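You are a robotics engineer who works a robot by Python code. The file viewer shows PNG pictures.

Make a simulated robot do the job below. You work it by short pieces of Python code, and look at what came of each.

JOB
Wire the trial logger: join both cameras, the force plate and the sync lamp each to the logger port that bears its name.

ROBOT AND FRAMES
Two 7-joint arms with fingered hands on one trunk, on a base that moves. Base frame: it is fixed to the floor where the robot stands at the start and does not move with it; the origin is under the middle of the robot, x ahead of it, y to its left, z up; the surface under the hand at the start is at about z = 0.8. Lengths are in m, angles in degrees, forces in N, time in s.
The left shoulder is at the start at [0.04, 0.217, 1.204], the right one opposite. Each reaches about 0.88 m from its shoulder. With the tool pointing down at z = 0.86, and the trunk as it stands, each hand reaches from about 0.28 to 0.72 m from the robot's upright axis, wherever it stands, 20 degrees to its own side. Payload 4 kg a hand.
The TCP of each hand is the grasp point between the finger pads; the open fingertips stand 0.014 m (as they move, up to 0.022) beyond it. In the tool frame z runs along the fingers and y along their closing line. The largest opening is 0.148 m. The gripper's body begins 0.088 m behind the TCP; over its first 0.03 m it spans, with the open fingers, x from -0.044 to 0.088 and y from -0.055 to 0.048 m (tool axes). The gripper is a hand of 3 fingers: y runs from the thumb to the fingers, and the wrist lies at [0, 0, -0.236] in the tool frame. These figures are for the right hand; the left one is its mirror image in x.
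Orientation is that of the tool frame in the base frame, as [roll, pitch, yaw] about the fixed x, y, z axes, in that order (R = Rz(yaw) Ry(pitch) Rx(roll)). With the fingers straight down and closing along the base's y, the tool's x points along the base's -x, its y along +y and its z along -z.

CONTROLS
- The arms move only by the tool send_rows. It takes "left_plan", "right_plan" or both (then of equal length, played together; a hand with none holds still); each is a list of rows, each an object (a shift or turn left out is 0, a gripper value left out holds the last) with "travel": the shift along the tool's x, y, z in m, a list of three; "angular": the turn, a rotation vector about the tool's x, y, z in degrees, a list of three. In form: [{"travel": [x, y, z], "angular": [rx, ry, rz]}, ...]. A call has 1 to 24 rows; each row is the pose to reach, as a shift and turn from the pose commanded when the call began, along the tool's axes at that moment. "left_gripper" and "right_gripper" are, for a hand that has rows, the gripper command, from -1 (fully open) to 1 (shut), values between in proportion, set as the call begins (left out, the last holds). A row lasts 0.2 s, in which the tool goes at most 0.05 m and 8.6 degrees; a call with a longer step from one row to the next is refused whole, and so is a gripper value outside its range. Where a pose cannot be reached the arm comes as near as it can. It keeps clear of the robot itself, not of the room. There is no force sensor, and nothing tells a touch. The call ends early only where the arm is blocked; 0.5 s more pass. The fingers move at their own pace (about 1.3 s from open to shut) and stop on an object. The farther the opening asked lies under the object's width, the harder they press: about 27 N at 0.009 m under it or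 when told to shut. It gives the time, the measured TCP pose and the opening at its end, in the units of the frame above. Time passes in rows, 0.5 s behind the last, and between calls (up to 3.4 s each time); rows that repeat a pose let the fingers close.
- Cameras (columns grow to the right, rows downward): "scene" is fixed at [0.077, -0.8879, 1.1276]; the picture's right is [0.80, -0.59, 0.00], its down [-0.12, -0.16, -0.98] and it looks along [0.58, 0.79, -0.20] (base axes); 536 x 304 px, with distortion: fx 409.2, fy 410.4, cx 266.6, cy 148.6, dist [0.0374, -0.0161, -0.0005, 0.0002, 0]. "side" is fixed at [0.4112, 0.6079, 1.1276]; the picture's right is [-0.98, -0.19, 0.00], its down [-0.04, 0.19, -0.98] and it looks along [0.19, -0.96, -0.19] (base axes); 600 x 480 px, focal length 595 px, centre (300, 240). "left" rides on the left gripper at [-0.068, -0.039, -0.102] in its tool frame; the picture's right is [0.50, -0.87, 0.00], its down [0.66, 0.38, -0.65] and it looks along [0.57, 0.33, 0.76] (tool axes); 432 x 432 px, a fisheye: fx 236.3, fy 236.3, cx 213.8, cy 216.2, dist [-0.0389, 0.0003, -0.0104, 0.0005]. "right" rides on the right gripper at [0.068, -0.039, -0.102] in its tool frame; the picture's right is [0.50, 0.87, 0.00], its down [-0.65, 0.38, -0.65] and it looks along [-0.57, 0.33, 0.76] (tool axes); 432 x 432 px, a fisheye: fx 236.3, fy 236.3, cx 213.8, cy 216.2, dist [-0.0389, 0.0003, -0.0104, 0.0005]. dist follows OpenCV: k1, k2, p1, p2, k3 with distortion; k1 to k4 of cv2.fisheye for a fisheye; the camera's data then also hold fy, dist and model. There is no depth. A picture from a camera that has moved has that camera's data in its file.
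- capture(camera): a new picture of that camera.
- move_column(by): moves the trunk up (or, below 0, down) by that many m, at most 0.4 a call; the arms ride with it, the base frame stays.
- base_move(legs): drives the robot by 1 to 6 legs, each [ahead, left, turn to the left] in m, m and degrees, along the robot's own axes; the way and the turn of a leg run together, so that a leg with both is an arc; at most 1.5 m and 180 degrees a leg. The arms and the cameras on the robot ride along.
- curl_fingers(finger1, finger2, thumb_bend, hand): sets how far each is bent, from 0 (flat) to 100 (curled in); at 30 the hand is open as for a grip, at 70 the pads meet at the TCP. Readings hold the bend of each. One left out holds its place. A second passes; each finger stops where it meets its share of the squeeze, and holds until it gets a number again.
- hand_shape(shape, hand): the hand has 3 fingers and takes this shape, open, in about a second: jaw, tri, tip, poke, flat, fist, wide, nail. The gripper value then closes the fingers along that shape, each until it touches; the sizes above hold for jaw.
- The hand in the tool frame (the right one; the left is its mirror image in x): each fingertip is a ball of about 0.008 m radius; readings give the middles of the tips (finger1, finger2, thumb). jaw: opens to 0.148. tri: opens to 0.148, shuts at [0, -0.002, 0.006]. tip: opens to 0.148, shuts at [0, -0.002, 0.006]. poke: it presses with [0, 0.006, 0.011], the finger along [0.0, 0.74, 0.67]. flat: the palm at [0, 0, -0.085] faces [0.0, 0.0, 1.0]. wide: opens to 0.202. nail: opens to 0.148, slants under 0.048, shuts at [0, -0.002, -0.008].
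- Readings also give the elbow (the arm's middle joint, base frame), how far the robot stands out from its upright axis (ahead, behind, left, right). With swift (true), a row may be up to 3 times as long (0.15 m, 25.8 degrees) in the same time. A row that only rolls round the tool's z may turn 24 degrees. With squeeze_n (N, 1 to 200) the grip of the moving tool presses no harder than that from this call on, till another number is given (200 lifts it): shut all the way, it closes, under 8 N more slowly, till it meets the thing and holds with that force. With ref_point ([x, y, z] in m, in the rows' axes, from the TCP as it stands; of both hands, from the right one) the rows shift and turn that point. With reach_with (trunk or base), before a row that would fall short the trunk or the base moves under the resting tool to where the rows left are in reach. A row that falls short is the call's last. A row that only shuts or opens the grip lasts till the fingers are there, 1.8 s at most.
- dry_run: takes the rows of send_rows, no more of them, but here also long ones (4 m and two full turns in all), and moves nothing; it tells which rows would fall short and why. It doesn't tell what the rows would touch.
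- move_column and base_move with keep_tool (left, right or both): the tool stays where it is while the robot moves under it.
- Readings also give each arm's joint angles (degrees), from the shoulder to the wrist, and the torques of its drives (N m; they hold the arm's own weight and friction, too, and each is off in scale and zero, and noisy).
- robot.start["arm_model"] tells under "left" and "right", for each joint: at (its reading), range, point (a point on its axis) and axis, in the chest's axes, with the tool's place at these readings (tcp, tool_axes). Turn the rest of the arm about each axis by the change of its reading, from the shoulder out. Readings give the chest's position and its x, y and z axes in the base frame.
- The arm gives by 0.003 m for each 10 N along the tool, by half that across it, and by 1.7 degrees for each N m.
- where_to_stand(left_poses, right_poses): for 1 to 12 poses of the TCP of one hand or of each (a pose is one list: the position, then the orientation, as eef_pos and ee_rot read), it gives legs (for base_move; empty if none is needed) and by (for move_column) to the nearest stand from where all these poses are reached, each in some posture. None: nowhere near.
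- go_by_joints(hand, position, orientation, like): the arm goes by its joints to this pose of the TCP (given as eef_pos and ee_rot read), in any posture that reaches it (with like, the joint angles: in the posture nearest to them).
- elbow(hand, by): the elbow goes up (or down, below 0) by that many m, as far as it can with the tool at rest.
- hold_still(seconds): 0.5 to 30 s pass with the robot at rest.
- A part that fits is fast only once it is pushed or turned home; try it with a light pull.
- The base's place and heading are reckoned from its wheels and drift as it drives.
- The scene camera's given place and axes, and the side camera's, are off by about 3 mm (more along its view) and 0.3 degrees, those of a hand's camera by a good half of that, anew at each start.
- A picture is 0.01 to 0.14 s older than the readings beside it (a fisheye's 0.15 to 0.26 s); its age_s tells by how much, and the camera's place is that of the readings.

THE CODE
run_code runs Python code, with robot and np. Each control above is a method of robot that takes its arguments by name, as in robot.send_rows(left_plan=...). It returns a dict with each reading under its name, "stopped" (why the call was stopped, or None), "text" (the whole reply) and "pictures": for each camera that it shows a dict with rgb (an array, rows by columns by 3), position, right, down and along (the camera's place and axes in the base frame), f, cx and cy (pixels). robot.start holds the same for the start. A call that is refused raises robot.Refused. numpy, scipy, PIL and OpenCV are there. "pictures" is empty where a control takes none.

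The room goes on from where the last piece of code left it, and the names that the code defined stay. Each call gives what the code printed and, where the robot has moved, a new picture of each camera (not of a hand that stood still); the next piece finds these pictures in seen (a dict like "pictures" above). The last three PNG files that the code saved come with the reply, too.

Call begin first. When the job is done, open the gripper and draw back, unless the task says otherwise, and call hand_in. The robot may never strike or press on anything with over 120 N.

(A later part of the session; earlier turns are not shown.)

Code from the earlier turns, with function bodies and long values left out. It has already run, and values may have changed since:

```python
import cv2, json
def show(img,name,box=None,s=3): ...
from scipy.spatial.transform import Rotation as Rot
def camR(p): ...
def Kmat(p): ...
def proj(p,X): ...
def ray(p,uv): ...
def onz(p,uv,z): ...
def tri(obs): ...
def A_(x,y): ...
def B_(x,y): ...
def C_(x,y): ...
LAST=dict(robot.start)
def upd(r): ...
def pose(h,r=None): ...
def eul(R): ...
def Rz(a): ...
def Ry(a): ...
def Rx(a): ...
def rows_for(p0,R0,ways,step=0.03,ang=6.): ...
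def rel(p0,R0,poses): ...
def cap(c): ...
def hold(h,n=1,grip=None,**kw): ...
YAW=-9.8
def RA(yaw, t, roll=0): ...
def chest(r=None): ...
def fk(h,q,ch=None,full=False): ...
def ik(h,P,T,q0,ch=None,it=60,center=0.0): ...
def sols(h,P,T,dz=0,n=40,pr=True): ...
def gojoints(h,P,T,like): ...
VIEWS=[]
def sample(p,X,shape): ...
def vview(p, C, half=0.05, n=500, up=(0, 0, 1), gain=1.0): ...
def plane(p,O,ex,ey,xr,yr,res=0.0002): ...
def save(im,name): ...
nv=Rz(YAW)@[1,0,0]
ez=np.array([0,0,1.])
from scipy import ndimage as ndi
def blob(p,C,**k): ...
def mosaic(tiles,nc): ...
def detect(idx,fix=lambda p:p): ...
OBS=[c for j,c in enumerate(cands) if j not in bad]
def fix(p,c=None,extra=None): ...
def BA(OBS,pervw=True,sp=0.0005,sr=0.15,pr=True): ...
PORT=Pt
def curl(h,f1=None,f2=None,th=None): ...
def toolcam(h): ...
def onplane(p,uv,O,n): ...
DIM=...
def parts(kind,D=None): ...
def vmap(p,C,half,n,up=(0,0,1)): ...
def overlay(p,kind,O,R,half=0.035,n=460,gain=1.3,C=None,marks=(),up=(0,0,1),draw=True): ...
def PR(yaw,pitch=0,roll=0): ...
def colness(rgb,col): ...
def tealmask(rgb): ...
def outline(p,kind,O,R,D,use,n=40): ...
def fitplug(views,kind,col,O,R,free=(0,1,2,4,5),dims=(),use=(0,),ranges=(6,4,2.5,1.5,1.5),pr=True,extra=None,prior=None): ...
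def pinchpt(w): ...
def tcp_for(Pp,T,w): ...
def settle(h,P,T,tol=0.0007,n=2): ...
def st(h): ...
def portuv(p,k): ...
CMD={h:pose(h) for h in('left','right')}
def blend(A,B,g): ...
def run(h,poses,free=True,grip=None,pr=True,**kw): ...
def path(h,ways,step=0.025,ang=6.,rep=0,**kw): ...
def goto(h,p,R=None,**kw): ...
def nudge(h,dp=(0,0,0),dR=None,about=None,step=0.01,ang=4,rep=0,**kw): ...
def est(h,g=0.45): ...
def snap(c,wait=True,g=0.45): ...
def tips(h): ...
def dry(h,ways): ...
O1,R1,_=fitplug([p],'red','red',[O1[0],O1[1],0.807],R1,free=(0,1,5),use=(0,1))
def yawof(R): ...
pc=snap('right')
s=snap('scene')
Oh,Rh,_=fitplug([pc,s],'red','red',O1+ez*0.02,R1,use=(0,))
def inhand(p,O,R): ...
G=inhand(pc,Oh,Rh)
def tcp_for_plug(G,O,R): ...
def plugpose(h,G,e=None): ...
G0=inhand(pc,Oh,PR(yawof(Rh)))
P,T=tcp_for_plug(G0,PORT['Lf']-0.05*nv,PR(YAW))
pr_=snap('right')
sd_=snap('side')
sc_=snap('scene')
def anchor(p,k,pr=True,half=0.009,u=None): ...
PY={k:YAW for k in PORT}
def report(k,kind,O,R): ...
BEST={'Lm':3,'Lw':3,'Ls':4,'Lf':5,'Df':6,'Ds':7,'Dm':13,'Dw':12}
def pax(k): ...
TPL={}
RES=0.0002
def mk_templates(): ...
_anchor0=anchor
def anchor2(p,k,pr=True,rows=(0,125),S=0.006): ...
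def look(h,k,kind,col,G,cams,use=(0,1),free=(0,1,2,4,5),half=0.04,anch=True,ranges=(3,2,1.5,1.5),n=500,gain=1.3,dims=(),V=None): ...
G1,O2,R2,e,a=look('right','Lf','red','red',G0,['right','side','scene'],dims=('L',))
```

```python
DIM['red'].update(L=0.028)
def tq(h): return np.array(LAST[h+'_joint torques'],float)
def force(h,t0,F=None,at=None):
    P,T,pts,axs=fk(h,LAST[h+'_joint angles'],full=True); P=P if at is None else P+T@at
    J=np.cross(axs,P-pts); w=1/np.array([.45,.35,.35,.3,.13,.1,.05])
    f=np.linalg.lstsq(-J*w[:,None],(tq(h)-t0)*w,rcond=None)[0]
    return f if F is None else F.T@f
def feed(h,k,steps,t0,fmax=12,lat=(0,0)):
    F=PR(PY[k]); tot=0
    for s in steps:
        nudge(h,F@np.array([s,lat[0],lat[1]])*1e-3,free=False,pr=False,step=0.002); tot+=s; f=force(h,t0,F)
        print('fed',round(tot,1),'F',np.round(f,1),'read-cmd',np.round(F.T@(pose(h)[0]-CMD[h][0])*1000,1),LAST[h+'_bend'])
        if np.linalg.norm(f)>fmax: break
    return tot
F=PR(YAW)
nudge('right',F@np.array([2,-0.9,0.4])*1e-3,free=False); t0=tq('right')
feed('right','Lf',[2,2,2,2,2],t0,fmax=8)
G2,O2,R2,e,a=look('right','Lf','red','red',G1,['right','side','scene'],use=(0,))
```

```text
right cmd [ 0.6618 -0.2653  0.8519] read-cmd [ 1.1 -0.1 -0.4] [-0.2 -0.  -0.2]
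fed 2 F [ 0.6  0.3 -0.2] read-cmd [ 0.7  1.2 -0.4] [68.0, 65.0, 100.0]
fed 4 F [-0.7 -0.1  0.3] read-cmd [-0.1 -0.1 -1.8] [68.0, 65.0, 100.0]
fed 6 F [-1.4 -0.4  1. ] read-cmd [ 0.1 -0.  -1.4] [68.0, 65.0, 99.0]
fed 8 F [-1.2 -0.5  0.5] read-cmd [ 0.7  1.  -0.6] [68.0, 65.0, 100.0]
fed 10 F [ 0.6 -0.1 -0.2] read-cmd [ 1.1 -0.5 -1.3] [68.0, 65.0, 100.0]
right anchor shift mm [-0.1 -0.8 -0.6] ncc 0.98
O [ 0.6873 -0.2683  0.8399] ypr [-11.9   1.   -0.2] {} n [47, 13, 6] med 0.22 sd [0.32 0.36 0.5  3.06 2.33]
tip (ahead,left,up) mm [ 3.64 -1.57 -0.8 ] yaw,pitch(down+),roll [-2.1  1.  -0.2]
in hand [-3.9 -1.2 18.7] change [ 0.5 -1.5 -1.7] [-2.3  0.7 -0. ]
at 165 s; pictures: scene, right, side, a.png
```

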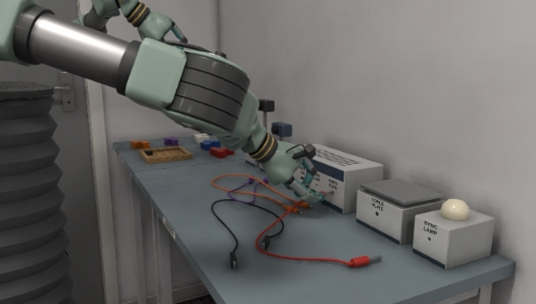

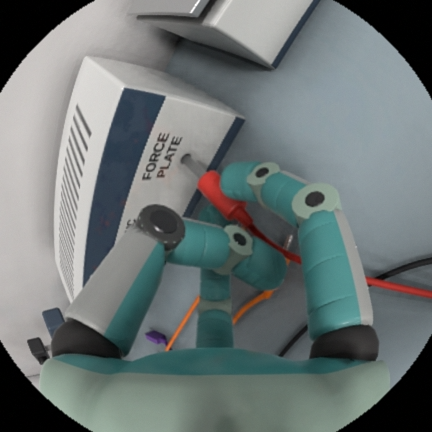

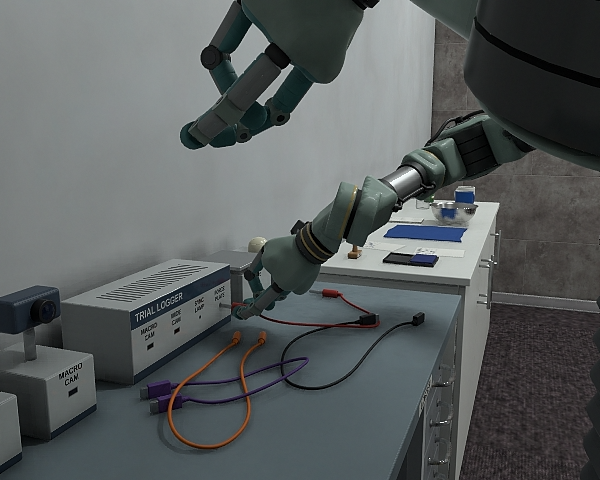

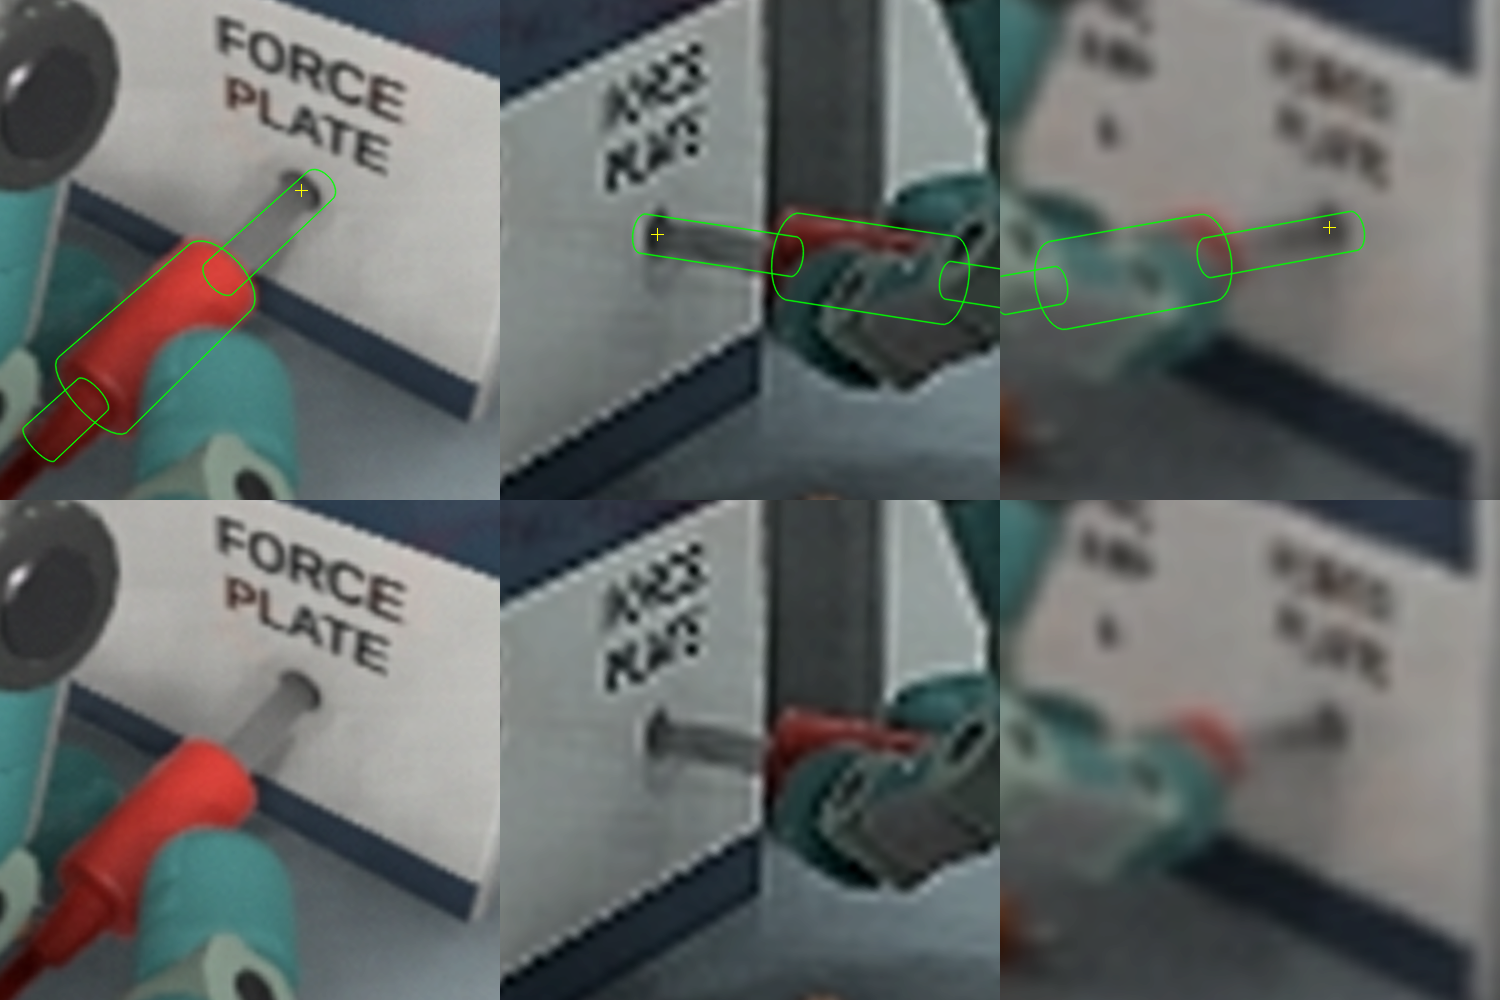

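```python
nudge('right',F@np.array([1,0.2,0.5])*1e-3,free=False)
feed('right','Lf',[3,3,3,3,3,2,2,2,1.5,1.5,1.5],t0,fmax=12)
G2,O2,R2,e,a=look('right','Lf','red','red',G1,['right','side','scene'],use=(0,),free=(0,1,2))
```

```text
right cmd [ 0.6726 -0.267   0.8524] read-cmd [ 0.2 -0.4 -1.5] [-0.2 -0.  -0.2]
fed 3 F [-0.9 -0.3 -0.1] read-cmd [-0.  -0.9  1.4] [68.0, 65.0, 100.0]
fed 6 F [-5.4 -0.7  0.9] read-cmd [-0.6  0.4 -0. ] [68.0, 65.0, 100.0]
fed 9 F [-3.6  0.1  0.5] read-cmd [-0.5  1.  -0.6] [67.0, 65.0, 100.0]
fed 12 F [-3.3 -0.4 -0.5] read-cmd [-2.4  0.7  0.7] [68.0, 65.0, 100.0]
fed 15 F [-7.7 -0.9  1.2] read-cmd [-1.8 -0.2 -0.2] [67.0, 65.0, 99.0]
fed 17 F [-9.3 -1.1  1.6] read-cmd [-2.7  1.   0.5] [67.0, 65.0, 100.0]
fed 19 F [-0.6  1.1  1.6] read-cmd [1.  1.4 0.9] [66.0, 70.0, 100.0]
fed 21 F [-0.1 -0.8  2.1] read-cmd [-0.3  1.1 -0.5] [68.0, 62.0, 100.0]
fed 22.5 F [-4.3 -1.3  2.5] read-cmd [-0.5 -0.2 -0.4] [69.0, 62.0, 100.0]
fed 24.0 F [-5.  -1.6  1.7] read-cmd [-1.1  0.2 -2.1] [68.0, 62.0, 99.0]
fed 25.5 F [-4.1 -1.6  0.8] read-cmd [-0.4  0.3 -0.4] [68.0, 62.0, 99.0]
right anchor shift mm [-0.6  0.9 -0.1] ncc 0.92
O [ 0.7098 -0.271   0.8388] ypr [-9.6  0.5 -0.1] {} n [28, 4, 0] med 0.18 sd [0.35 0.4  0.65]
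tip (ahead,left,up) mm [26.25  0.74 -1.66] yaw,pitch(down+),roll [ 0.2  0.5 -0.1]
in hand [-2.8  2.3 18.2] change [ 1.6  2.  -2.2] [-0.  0.  0.]
at 174 s; pictures: scene, right, side, a.png
```

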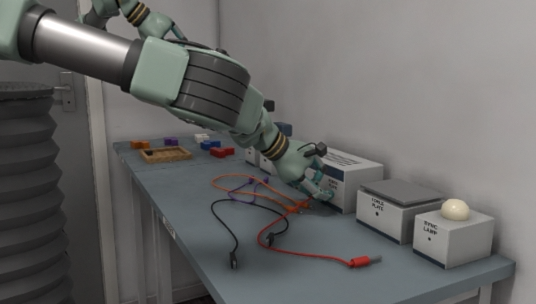

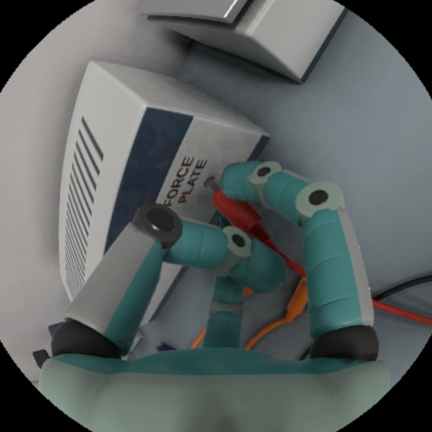

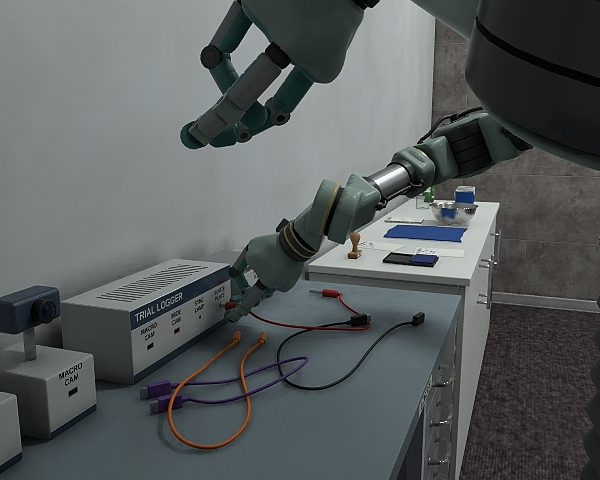

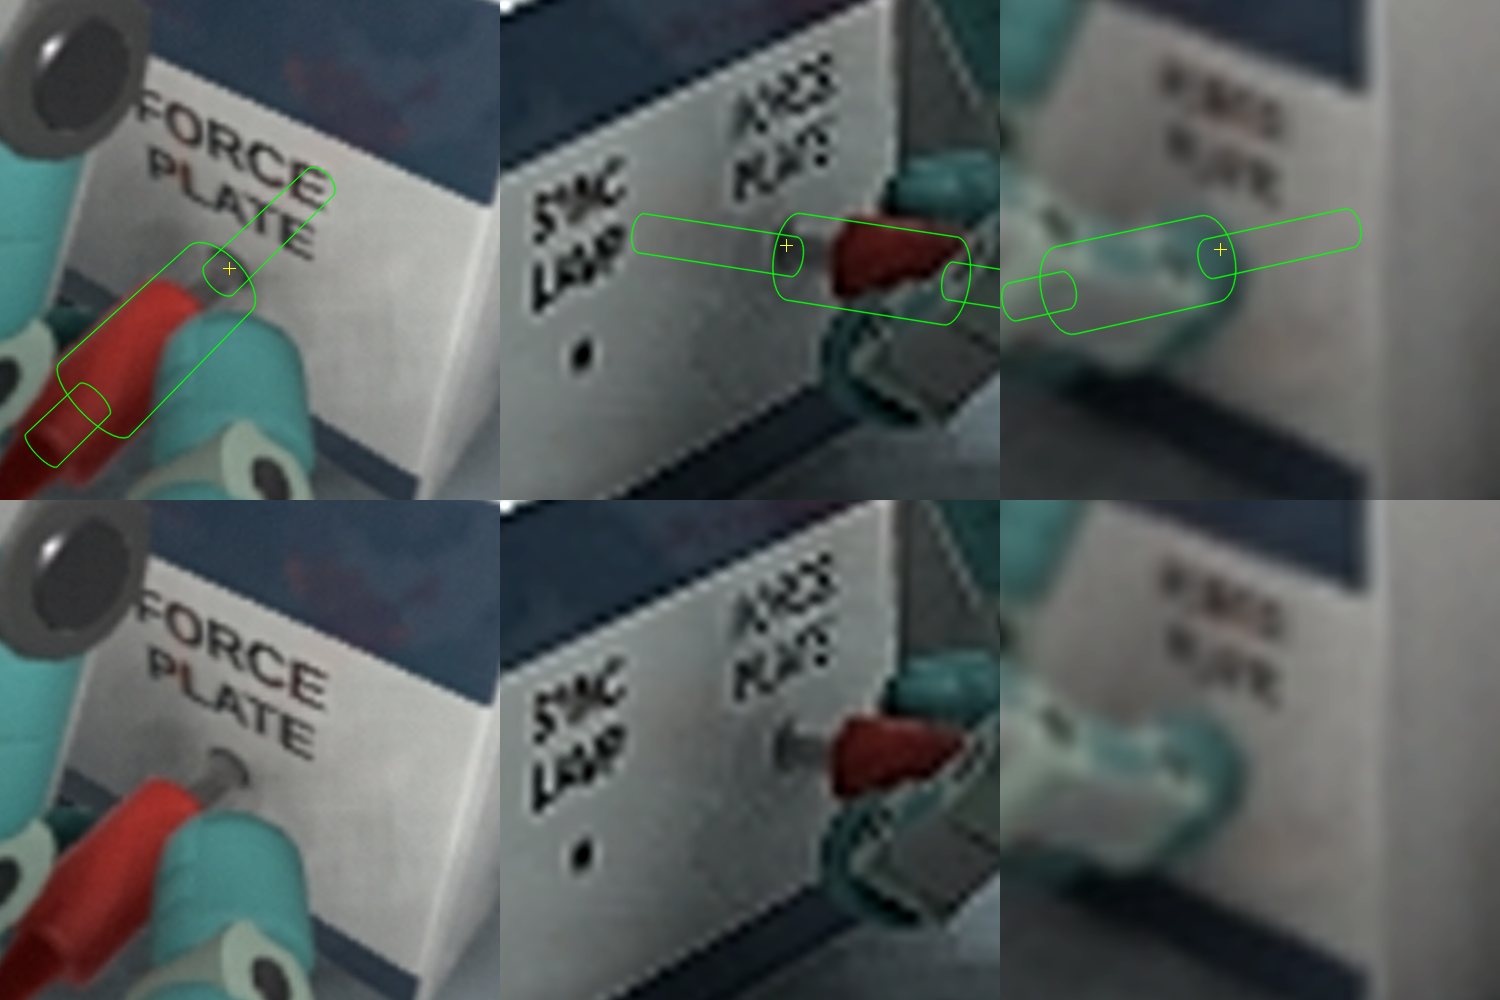

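```python
curl('right',59,57); print(force('right',t0,F))
nudge('right',-nv*0.006,free=False); curl('right',58,58)
nudge('right',-nv*0.012+ez*0.025,step=0.006)
p=snap('right'); s=snap('side'); c=snap('scene')
Vv=[anchor2(q,'Lf') for q in(p,s,c)]
O3,R3,_=fitplug(Vv,'red','red',PORT['Lf']-0.009*nv,PR(YAW)); report('Lf','red',O3,R3)
save(mosaic([overlay(q,'red',O3,R3,0.045,500,marks=[PORT['Lf']]) for q in Vv],3),'a.png')
```

```text
bend [59.0, 56.0, 100.0] tips [[0.0252, 0.0143, 0.0056], [-0.0288, 0.0174, 0.0063], [0.0006, 0.0289, -0.0386]] w 0.0372
[-0.1204  0.3233  0.0069]
right cmd [ 0.6918 -0.2703  0.8524] read-cmd [-0.6  1.3  0.7] [-0.2  0.2 -0.2]
bend [57.0, 57.0, 100.0] tips [[0.0277, 0.016, 0.0058], [-0.0279, 0.0163, 0.0066], [0.0006, 0.0289, -0.0386]] w 0.0389
right cmd [ 0.6801 -0.2681  0.8773] read-cmd [ 0.3  1.1 -0.9] [-0.2  0.2 -0.2]
right anchor shift mm [0.  0.9 0.4] ncc 0.95
O [ 0.7    -0.2695  0.8389] ypr [-8.1  2.3  0. ] {} n [91, 22, 13] med 0.17 sd [0.2  0.26 0.5  1.8  0.89]
tip (ahead,left,up) mm [16.29  1.23 -2.49] yaw,pitch(down+),roll [1.7 2.3 0. ]
at 180 s; pictures: scene, right, side, a.png
```

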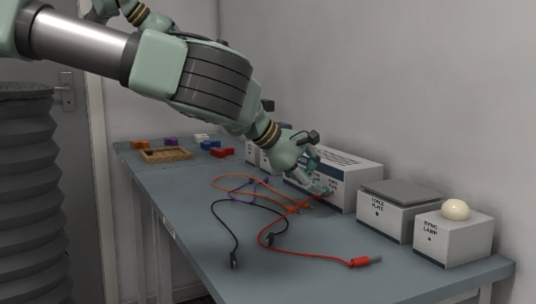

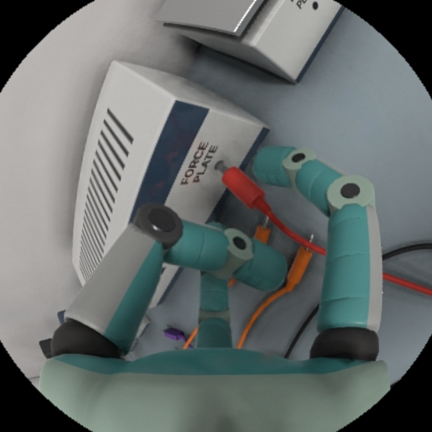

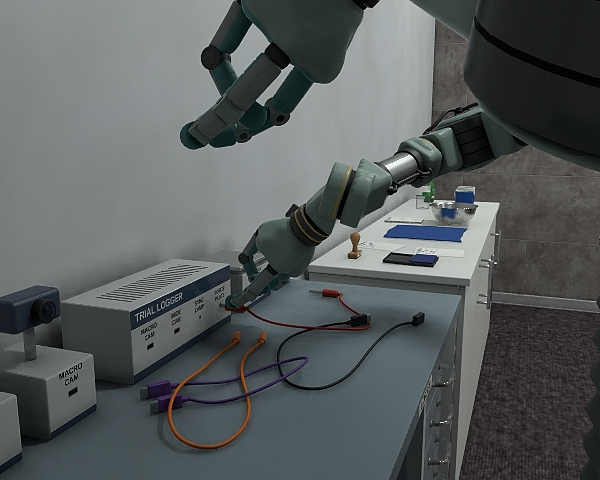

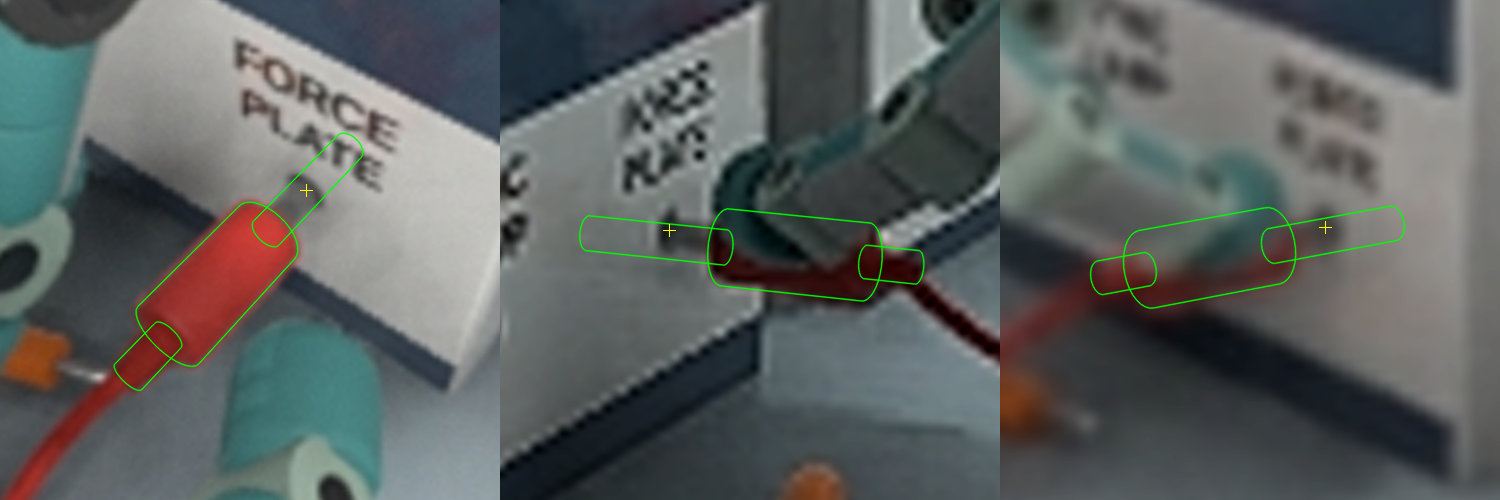

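```python
def fork_to(h,k,back,w,t=66,dz=-0.0005,dl=0,open_=62.5):
    F=PR(PY[k]); T=RA(PY[k],t); Pp=PORT[k]-F[:,0]*back+ez*dz+F[:,1]*dl
    goto(h,tcp_for(Pp+ez*0.028,T,w),T,step=0.012); curl(h,open_,open_,57)
    goto(h,tcp_for(Pp,T,w),T,step=0.007)
nudge('right',ez*0.01-nv*0.02)
fork_to('right','Lf',0.0505,0.007)
curl('right',67.5,67.5)
nudge('right',nv*0.001,free=False); t0=tq('right')
def views(h,k,kind,cams,O,R,half=0.045,draw=False,fit=False,col=None,free=(0,),n=500,name='a.png'):
    Vv=[anchor2(snap(c,wait=(i==0),g=0.5),k) for i,c in enumerate(cams)]
    if fit: O,R,_=fitplug(Vv,kind,col,O,R,free=free,ranges=(8,5,3,2,1.5)); print('gap mm %.1f'%(-(O-PORT[k])@PR(PY[k])[:,0]*1000))
    save(mosaic([overlay(q,kind,O,R,half,n,marks=[PORT[k]],draw=draw,C=PORT[k]-0.02*PR(PY[k])[:,0]) for q in Vv],3),name); return Vv,O
_=views('right','Lf','red',['right','side','scene'],O3,R3)
```

```text
right cmd [ 0.6606 -0.2644  0.8872] read-cmd [ 1.7  2.1 -0.7] [-0.1  0.2 -0.2]
right cmd [ 0.6591 -0.2629  0.8766] read-cmd [-0.1 -0.2 -0.6] [ 0.3  0.  -0.1]
bend [62.0, 62.0, 57.0] tips [[0.02, 0.011, 0.0063], [-0.02, 0.0113, 0.0062], [-0.0003, -0.0304, 0.005]] w 0.0304
right cmd [ 0.6593 -0.2631  0.849 ] read-cmd [ 0.9 -1.8  1.9] [ 0.1 -0.  -0.1]
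bend [67.0, 67.0, 56.0] tips [[0.0119, 0.0067, 0.0058], [-0.0114, 0.0068, 0.0062], [0.0003, -0.0337, 0.006]] w 0.0273
right cmd [ 0.6602 -0.2633  0.849 ] read-cmd [ 1.5 -0.2 -0.4] [ 0.   0.2 -0.1]
right anchor shift mm [0.2 0.7 0.9] ncc 0.85
at 187 s; pictures: scene, right, side, a.png
```

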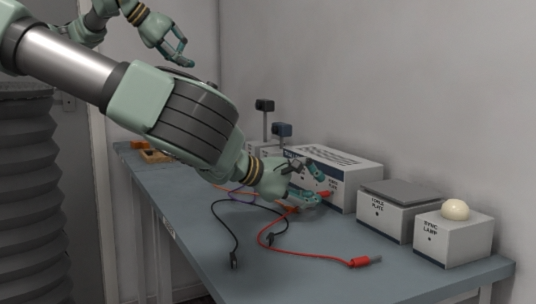

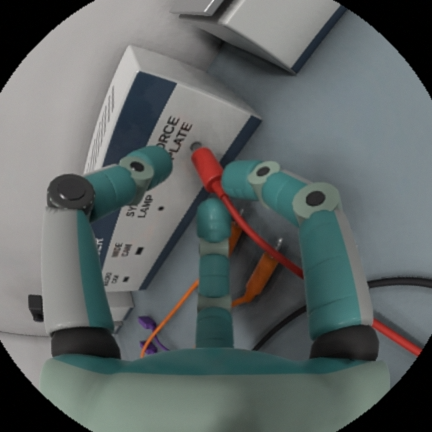

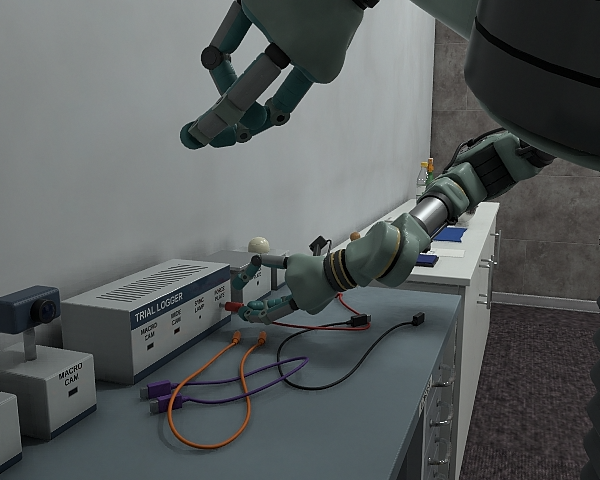

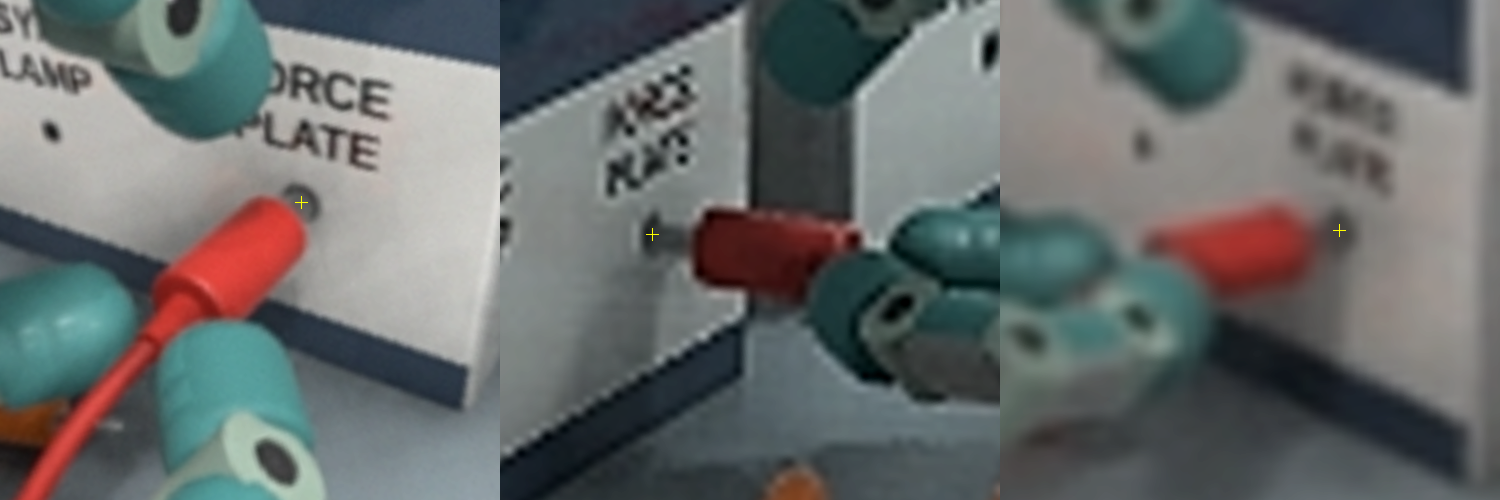

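```python
nudge('right',ez*0.001,free=False)
feed('right','Lf',[2,2,2,2,2,2,2,1.5,1.5,1.5,1.5,1.5,1.5],t0,fmax=22)
_=views('right','Lf','red',['right','side','scene'],O3,R3)
```

```text
right cmd [ 0.6602 -0.2633  0.85  ] read-cmd [-0.3 -0.1 -0.1] [ 0.1  0.2 -0.1]
fed 2 F [ 3.1  1.  -1.9] read-cmd [-1.   1.  -1.2] [67.0, 67.0, 56.0]
fed 4 F [-0.8 -0.2  0.2] read-cmd [-0.6  0.3  0.6] [67.0, 67.0, 56.0]
fed 6 F [-0.9 -0.4  0. ] read-cmd [-0.7  0.3 -1.2] [67.0, 67.0, 56.0]
fed 8 F [-2.1  0.1 -0.2] read-cmd [-2.5 -1.  -0.4] [67.0, 67.0, 56.0]
fed 10 F [-4.4 -0.6  0.8] read-cmd [-4.  -1.4 -0.7] [67.0, 67.0, 56.0]
fed 12 F [-6.6 -0.3  0.7] read-cmd [-4.3  0.6 -0.7] [67.0, 67.0, 56.0]
fed 14 F [-8.1 -0.2  0.5] read-cmd [-4.9  0.  -1.3] [67.0, 67.0, 56.0]
fed 15.5 F [-2.7 -1.   0.3] read-cmd [-1.5  0.6 -0.7] [65.0, 66.0, 56.0]
fed 17.0 F [ 1.9  2.4 -0.5] read-cmd [-0.6 -0.7 -0.2] [66.0, 66.0, 56.0]
fed 18.5 F [-1.4  2.2  0.9] read-cmd [-2.1 -0.9 -0.3] [66.0, 66.0, 56.0]
fed 20.0 F [-3.6 -0.   0.3] read-cmd [-1.6  2.1 -1.3] [65.0, 66.0, 56.0]
fed 21.5 F [-3.  -1.7  0.1] read-cmd [-1.6 -0.3  0.3] [66.0, 65.0, 56.0]
fed 23.0 F [-4.  -0.2  0.1] read-cmd [-2.1  1.5 -1.6] [65.0, 66.0, 56.0]
right anchor shift mm [-0.8  1.7 -0.4] ncc 0.84
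at 199 s; pictures: scene, right, side, a.png
```

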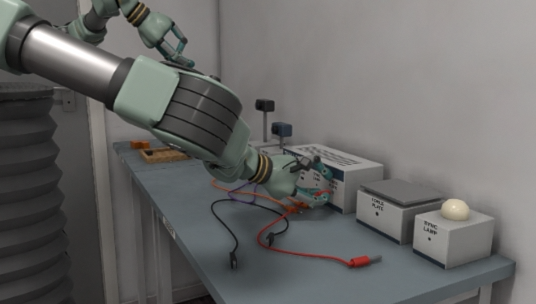

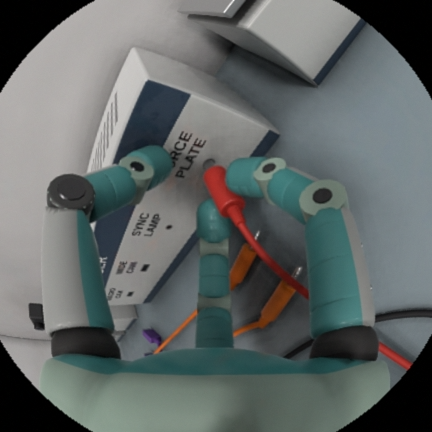

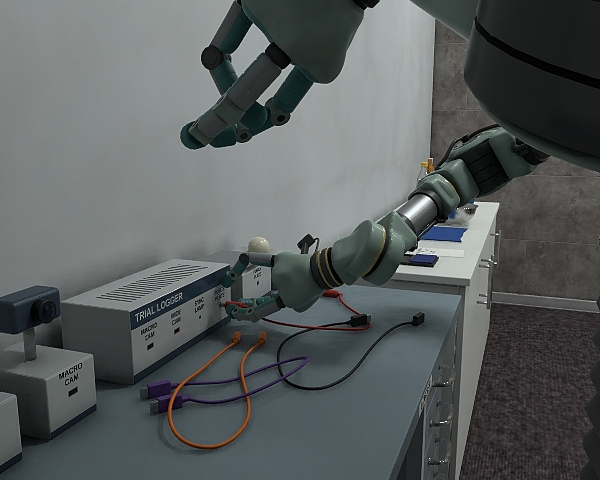

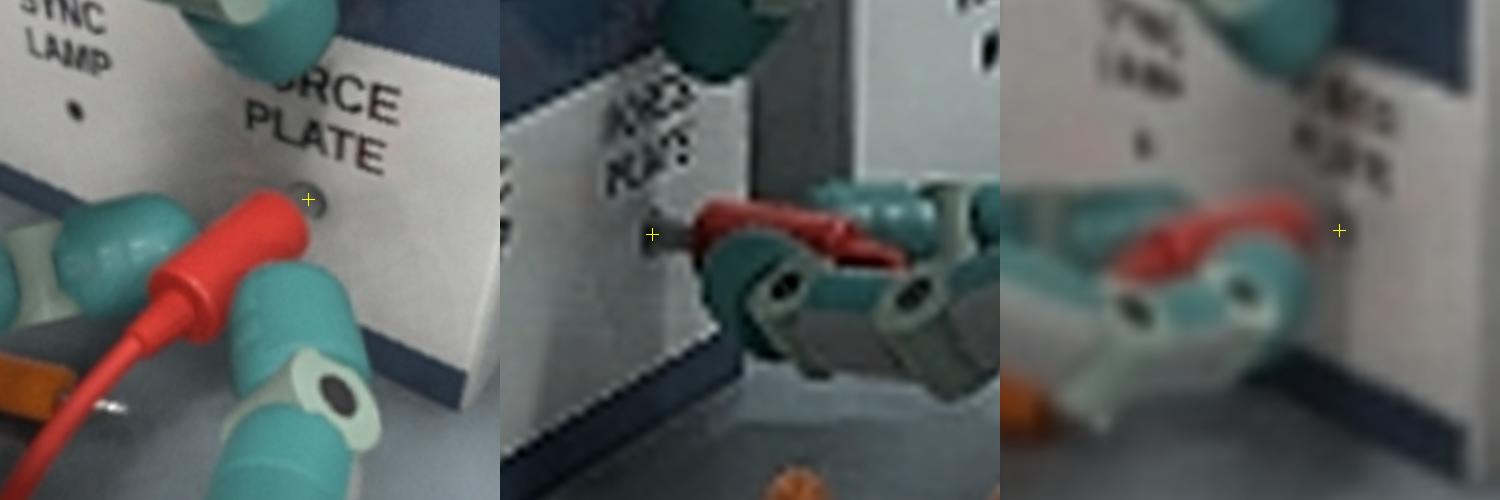

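```python
curl('right',60,60,57)
nudge('right',-nv*0.025,step=0.006,free=False)
def tri_pose(k,back,t=78,dz=0,dl=0):
    F=PR(PY[k]); T=RA(PY[k],t); return PORT[k]-F[:,0]*back+ez*dz+F[:,1]*dl-T@np.array([0,0,0.006]),T
P,T=tri_pose('Lf',0.049); dry('right',[(P,T)])
goto('right',P,T,step=0.005,ang=3,grip=0.65); print(LAST['right_joint angles'],LAST['right_fingertips'])
t0=tq('right')
Vv,_=views('right','Lf','red',['right','side','scene'],O3,R3,fit=True,col='red',free=(0,1,2),draw=True)
```

```text
bend [60.0, 60.0, 56.0] tips [[0.0228, 0.0129, 0.0057], [-0.0227, 0.0135, 0.0051], [0.0003, -0.0337, 0.006]] w 0.037
right cmd [ 0.6583 -0.263   0.85  ] read-cmd [-0.2  0.4 -1.1] [-0.  -0.2  0.1]
every row is in reach
right cmd [ 0.657  -0.2628  0.8411] read-cmd [-2.  -1.4 -2.5] [-0.2 -0.1 -0.1]
[53.1, 39.2, -93.5, 91.4, -6.2, -79.5, -45.6] [[0.0177, 0.0099, 0.0054], [-0.0185, 0.0109, 0.0061], [-0.0003, -0.0208, 0.006]]
right anchor shift mm [-0.   0.1 -0.1] ncc 0.96
O [ 0.7001 -0.2702  0.84  ] ypr [-8.1  2.3  0. ] {} n [58, 38, 22] med 0.35 sd [0.35 0.18 0.17]
gap mm 11.5
at 204 s; pictures: scene, right, side, a.png
```

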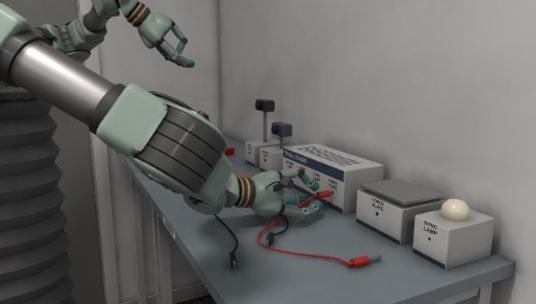

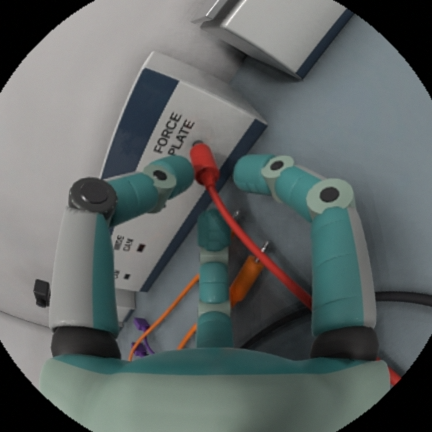

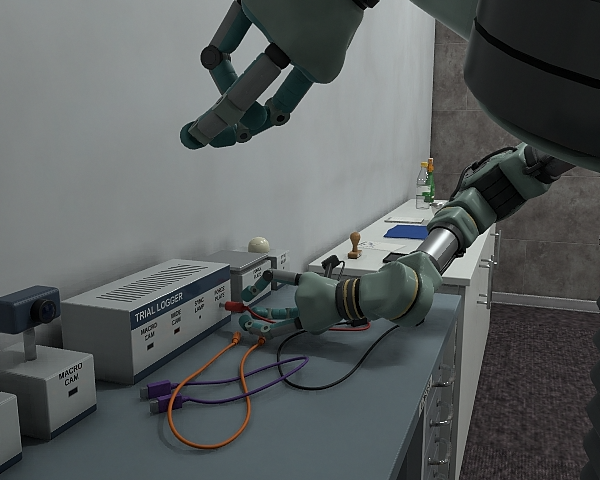

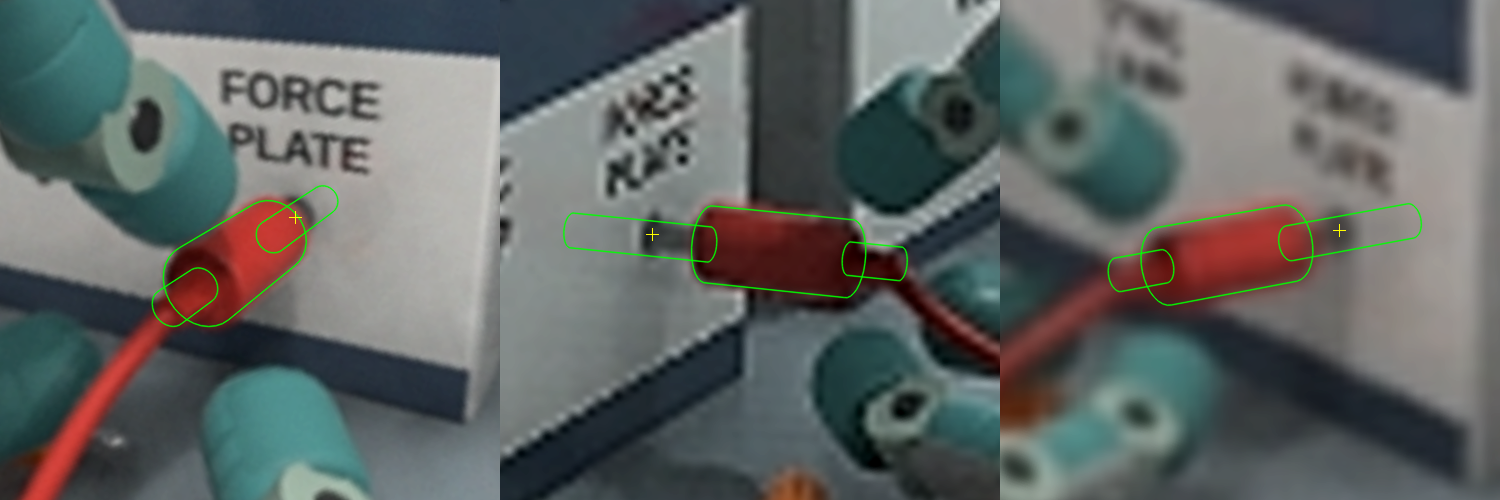

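```python
nudge('right',nv*0.002,free=False); t0=tq('right')
r=hold('right',3,grip=1.0); print(r['right_grip_width'],r['right_bend'],r['right_fingertips'],force('right',t0,F))
feed('right','Lf',[2,2,2,2,2,2,1.5,1.5],t0,fmax=25)
Vv,_=views('right','Lf','red',['right','side','scene'],O3,R3,fit=True,col='red',free=(0,1,2),draw=False)
```

```text
right cmd [ 0.659  -0.2631  0.8411] read-cmd [-0.3 -0.  -1.9] [-0.2 -0.1 -0.1]
0.0007 [69.0, 70.0, 69.0] [[0.0092, 0.0035, 0.0066], [-0.0066, 0.003, 0.0063], [0.0, -0.0096, 0.0062]] [0.2972 1.4595 0.171 ]
fed 2 F [-3.9  0.3  0.2] read-cmd [-3.5  1.5 -0.9] [69.0, 70.0, 69.0]
fed 4 F [-8.2 -0.1  1.1] read-cmd [-4.5  0.4 -1.1] [70.0, 70.0, 69.0]
fed 6 F [-12.6   0.5   1.9] read-cmd [-4.8  2.1 -1.2] [70.0, 71.0, 69.0]
fed 8 F [-14.8  -0.5   2.4] read-cmd [-7.5  2.2 -1.6] [70.0, 71.0, 69.0]
fed 10 F [-7.7  0.6  0. ] read-cmd [-3.2  0.3 -0.2] [70.0, 71.0, 69.0]
fed 12 F [-10.1   0.6   0.9] read-cmd [-3.5  1.1 -1.4] [70.0, 71.0, 69.0]
fed 13.5 F [-11.2   0.7   2.1] read-cmd [-3.4  0.7 -0.5] [70.0, 71.0, 69.0]
fed 15.0 F [-12.6   0.8   1.9] read-cmd [-3.4  0.8  0.3] [70.0, 71.0, 69.0]
right anchor shift mm [ 0.3 -0.1  0.9] ncc 0.98
O [ 0.7107 -0.2717  0.8397] ypr [-8.1  2.3  0. ] {} n [45, 29, 20] med 0.21 sd [0.33 0.15 0.13]
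gap mm 0.8
at 213 s; pictures: scene, right, side, a.png
```

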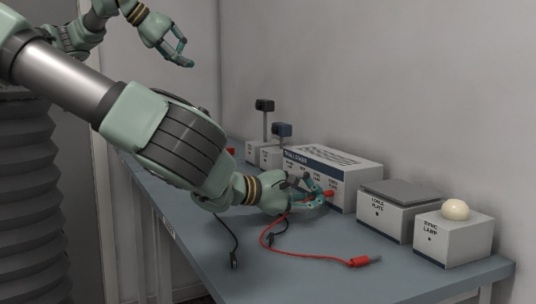

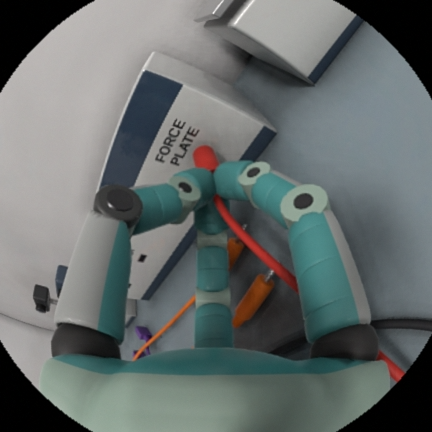

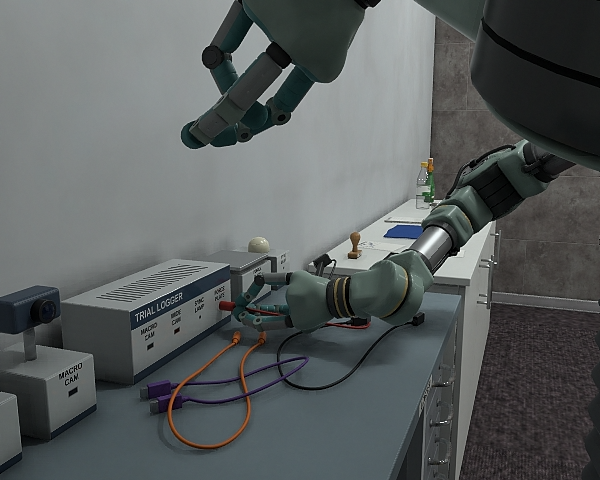

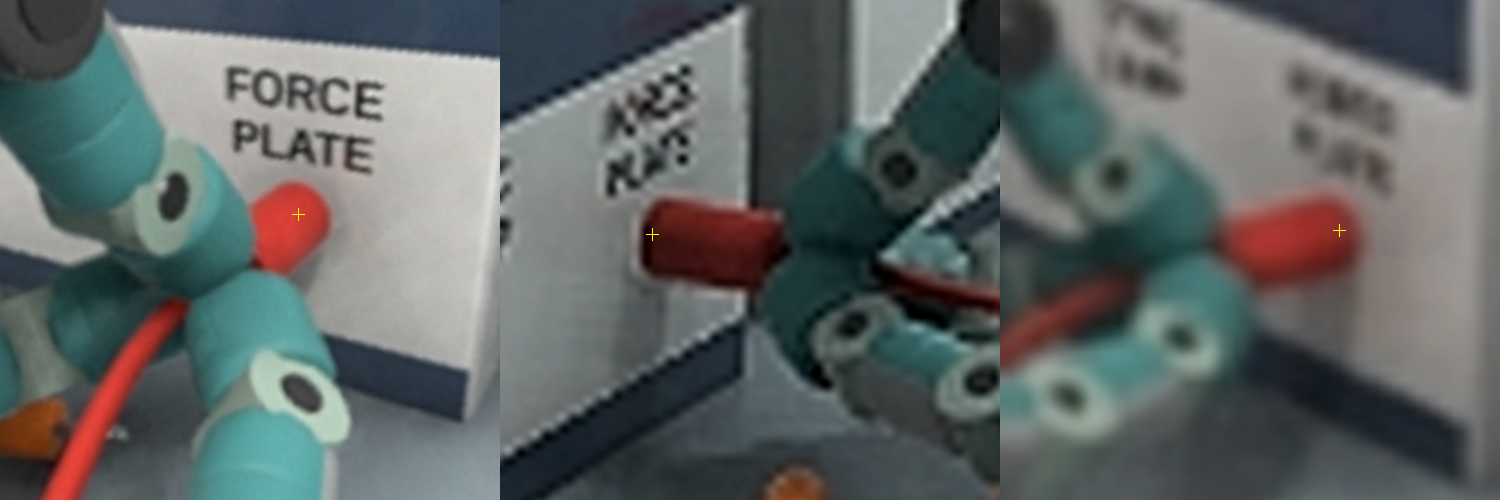

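```python
feed('right','Lf',[1.5,1.5,1.5,1.5],t0,fmax=24)
Vv,_=views('right','Lf','red',['right','side','scene'],O3+0.011*nv,R3,fit=True,col='red',free=(0,1,2),name='b.png')
F=PR(YAW)
for i in range(9):
    nudge('right',-nv*0.0015,free=False,pr=False); f=force('right',t0,F); print(np.round(f,1),np.round(F.T@(pose('right')[0]-CMD['right'][0])*1000,1))
    if f[0]>3.5: break
Vv,_=views('right','Lf','red',['right','side','scene'],O3+0.011*nv,R3,fit=True,col='red',free=(0,1,2))
```

```text
fed 1.5 F [-12.2   0.7   1.6] read-cmd [-4.7  0.7 -1.6] [70.0, 71.0, 69.0]
fed 3.0 F [-16.9   0.2   2.1] read-cmd [-5.7  1.  -1.7] [70.0, 71.0, 69.0]
fed 4.5 F [-15.8   0.7   1.7] read-cmd [-7.2  1.  -1.6] [70.0, 71.0, 69.0]
fed 6.0 F [-23.   -0.7   3.1] read-cmd [-7.5  0.2 -1.5] [70.0, 71.0, 69.0]
right anchor shift mm [-0.6  1.3 -1. ] ncc 0.96
O [ 0.7116 -0.2717  0.8399] ypr [-8.1  2.3  0. ] {} n [44, 29, 20] med 0.24 sd [0.43 0.18 0.16]
gap mm -0.2
[-16.5   1.1   1.8] [-6.2  0.3 -1.5]
[-13.7   1.3   1.2] [-4.9  0.2 -1.4]
[-12.9   0.6   1.8] [-3.5  0.3 -1.4]
[-7.1  1.4  1.7] [-3.5 -0.3 -0.5]
[-4.1  1.3  0.7] [-2.2 -0.2 -0.5]
[-1.4  2.   0.6] [-1.  -0.3 -0.5]
[ 0.8  1.8 -0.5] [ 0.9  0.9 -1.1]
[ 0.5  0.8 -0.1] [-0.3  0.9  0.1]
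[ 2.6  0.7 -0.5] [0.7 0.9 0.2]
right anchor shift mm [0.1 0.1 0.5] ncc 0.98
O [ 0.7113 -0.272   0.8403] ypr [-8.1  2.3  0. ] {} n [52, 33, 23] med 0.18 sd [0.31 0.13 0.12]
gap mm 0.1
at 221 s; pictures: scene, side, b.png, a.png
```

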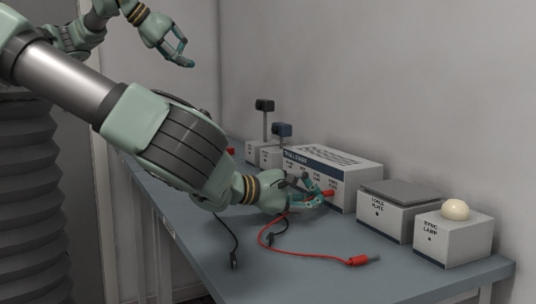

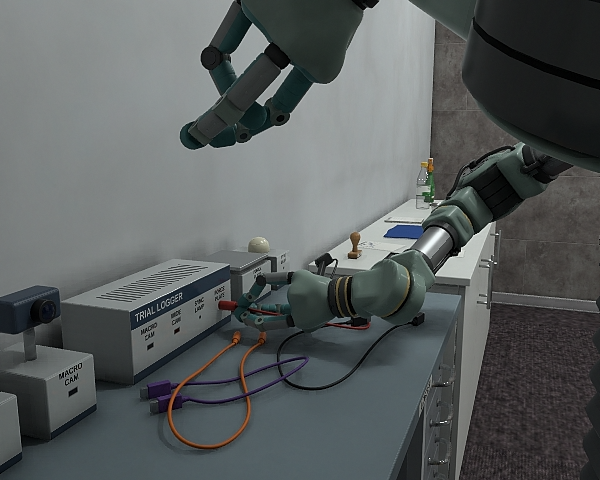

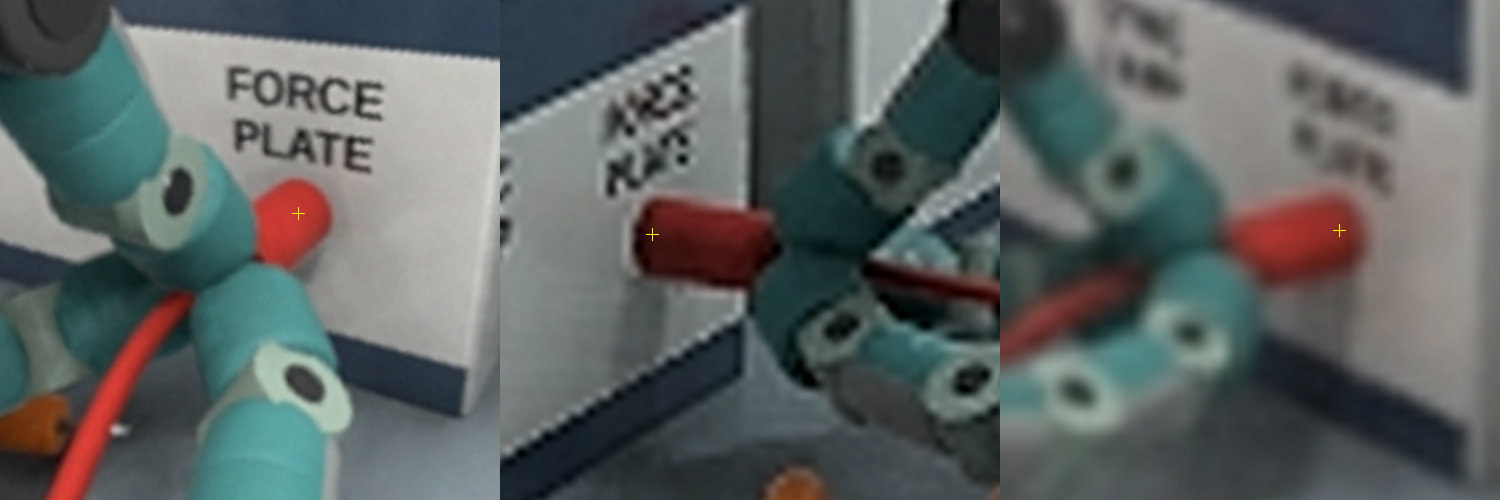

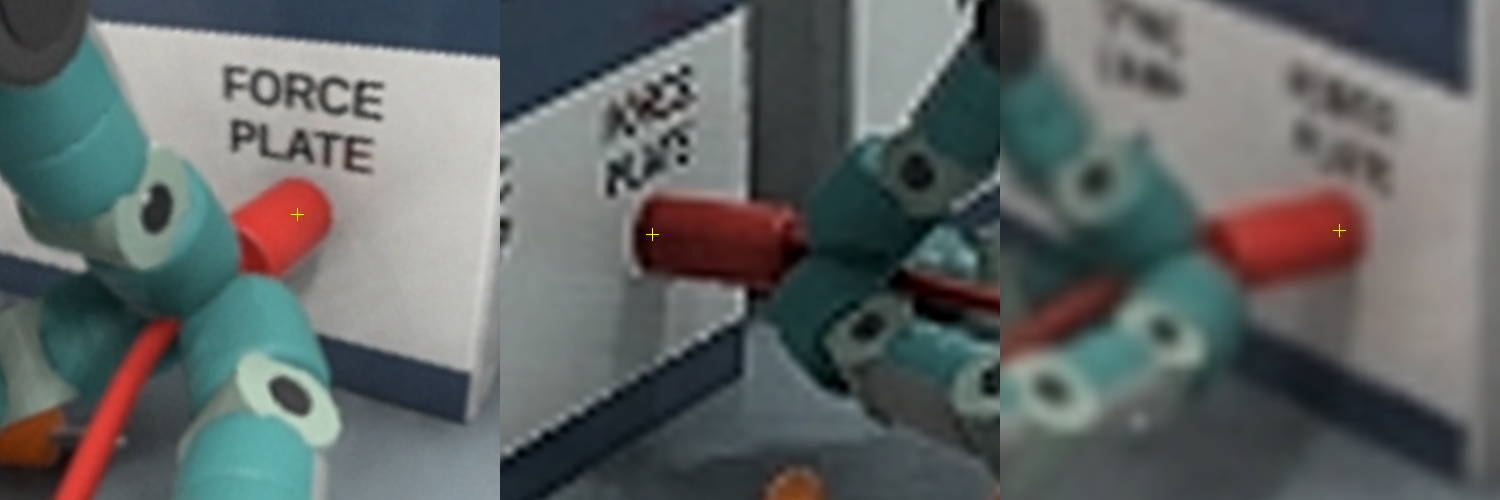

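```python
hold('right',2,grip=0.6)
nudge('right',-nv*0.008+ez*0.02,step=0.006)
goto('right',CMD['right'][0]+ez*0.04-nv*0.02,RA(YAW,55),step=0.015)
curl('right',60,60,57); curl('right',60,60,100)
goto('right',[0.57,-0.44,0.895],RA(-20,50),step=0.025)
p=snap('right'); c=snap('scene'); s=snap('side')
def topview(p,C,half=0.1,n=700,z=0.807,gain=1.3):
    # x up, y left
    im,X=plane(p,[C[0],C[1],z],[0,-1,0],[-1,0,0],(-half,half),(-half,half),2*half/n)
    im=np.ascontiguousarray(np.clip(im*float(gain),0,255).astype(np.uint8))
    g=0.02 if half<0.13 else 0.05
    for v in np.arange(np.ceil((C[0]-half)/g)*g,C[0]+half,g):
        y=int((C[0]+half-v)/(2*half)*n); cv2.line(im,(0,y),(8,y),(255,255,0),1); cv2.putText(im,'%.2f'%v,(10,y+4),0,0.4,(255,255,0),1)
    for v in np.arange(np.ceil((C[1]-half)/g)*g,C[1]+half,g):
        x=int((C[1]+half-v)/(2*half)*n); cv2.line(im,(x,0),(x,8),(255,255,0),1); cv2.putText(im,'%.2f'%v,(x-18,20),0,0.4,(255,255,0),1)
    return im[:n,:n]
save(np.hstack([topview(p,[0.58,-0.47]),topview(c,[0.58,-0.47])]),'a.png')
```

```text
right cmd [ 0.6587 -0.2629  0.861 ] read-cmd [ 1.   1.  -0.4] [-0.1 -0.1 -0.1]
right cmd [ 0.6389 -0.2592  0.9007] read-cmd [-0.4  1.6 -2.3] [0.  0.2 0.1]
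bend [60.0, 60.0, 56.0] tips [[0.0233, 0.0128, 0.0065], [-0.0223, 0.0131, 0.0057], [-0.0002, -0.0347, 0.0054]] w 0.0372
bend [60.0, 60.0, 100.0] tips [[0.0233, 0.0128, 0.0065], [-0.0223, 0.0131, 0.0057], [0.0005, 0.0275, -0.0368]] w 0.0351
right cmd [ 0.5699 -0.4401  0.8947] read-cmd [-0.4 -0.7 -1.7] [-0.2 -0.   0.1]
at 232 s; pictures: scene, right, side, a.png
```

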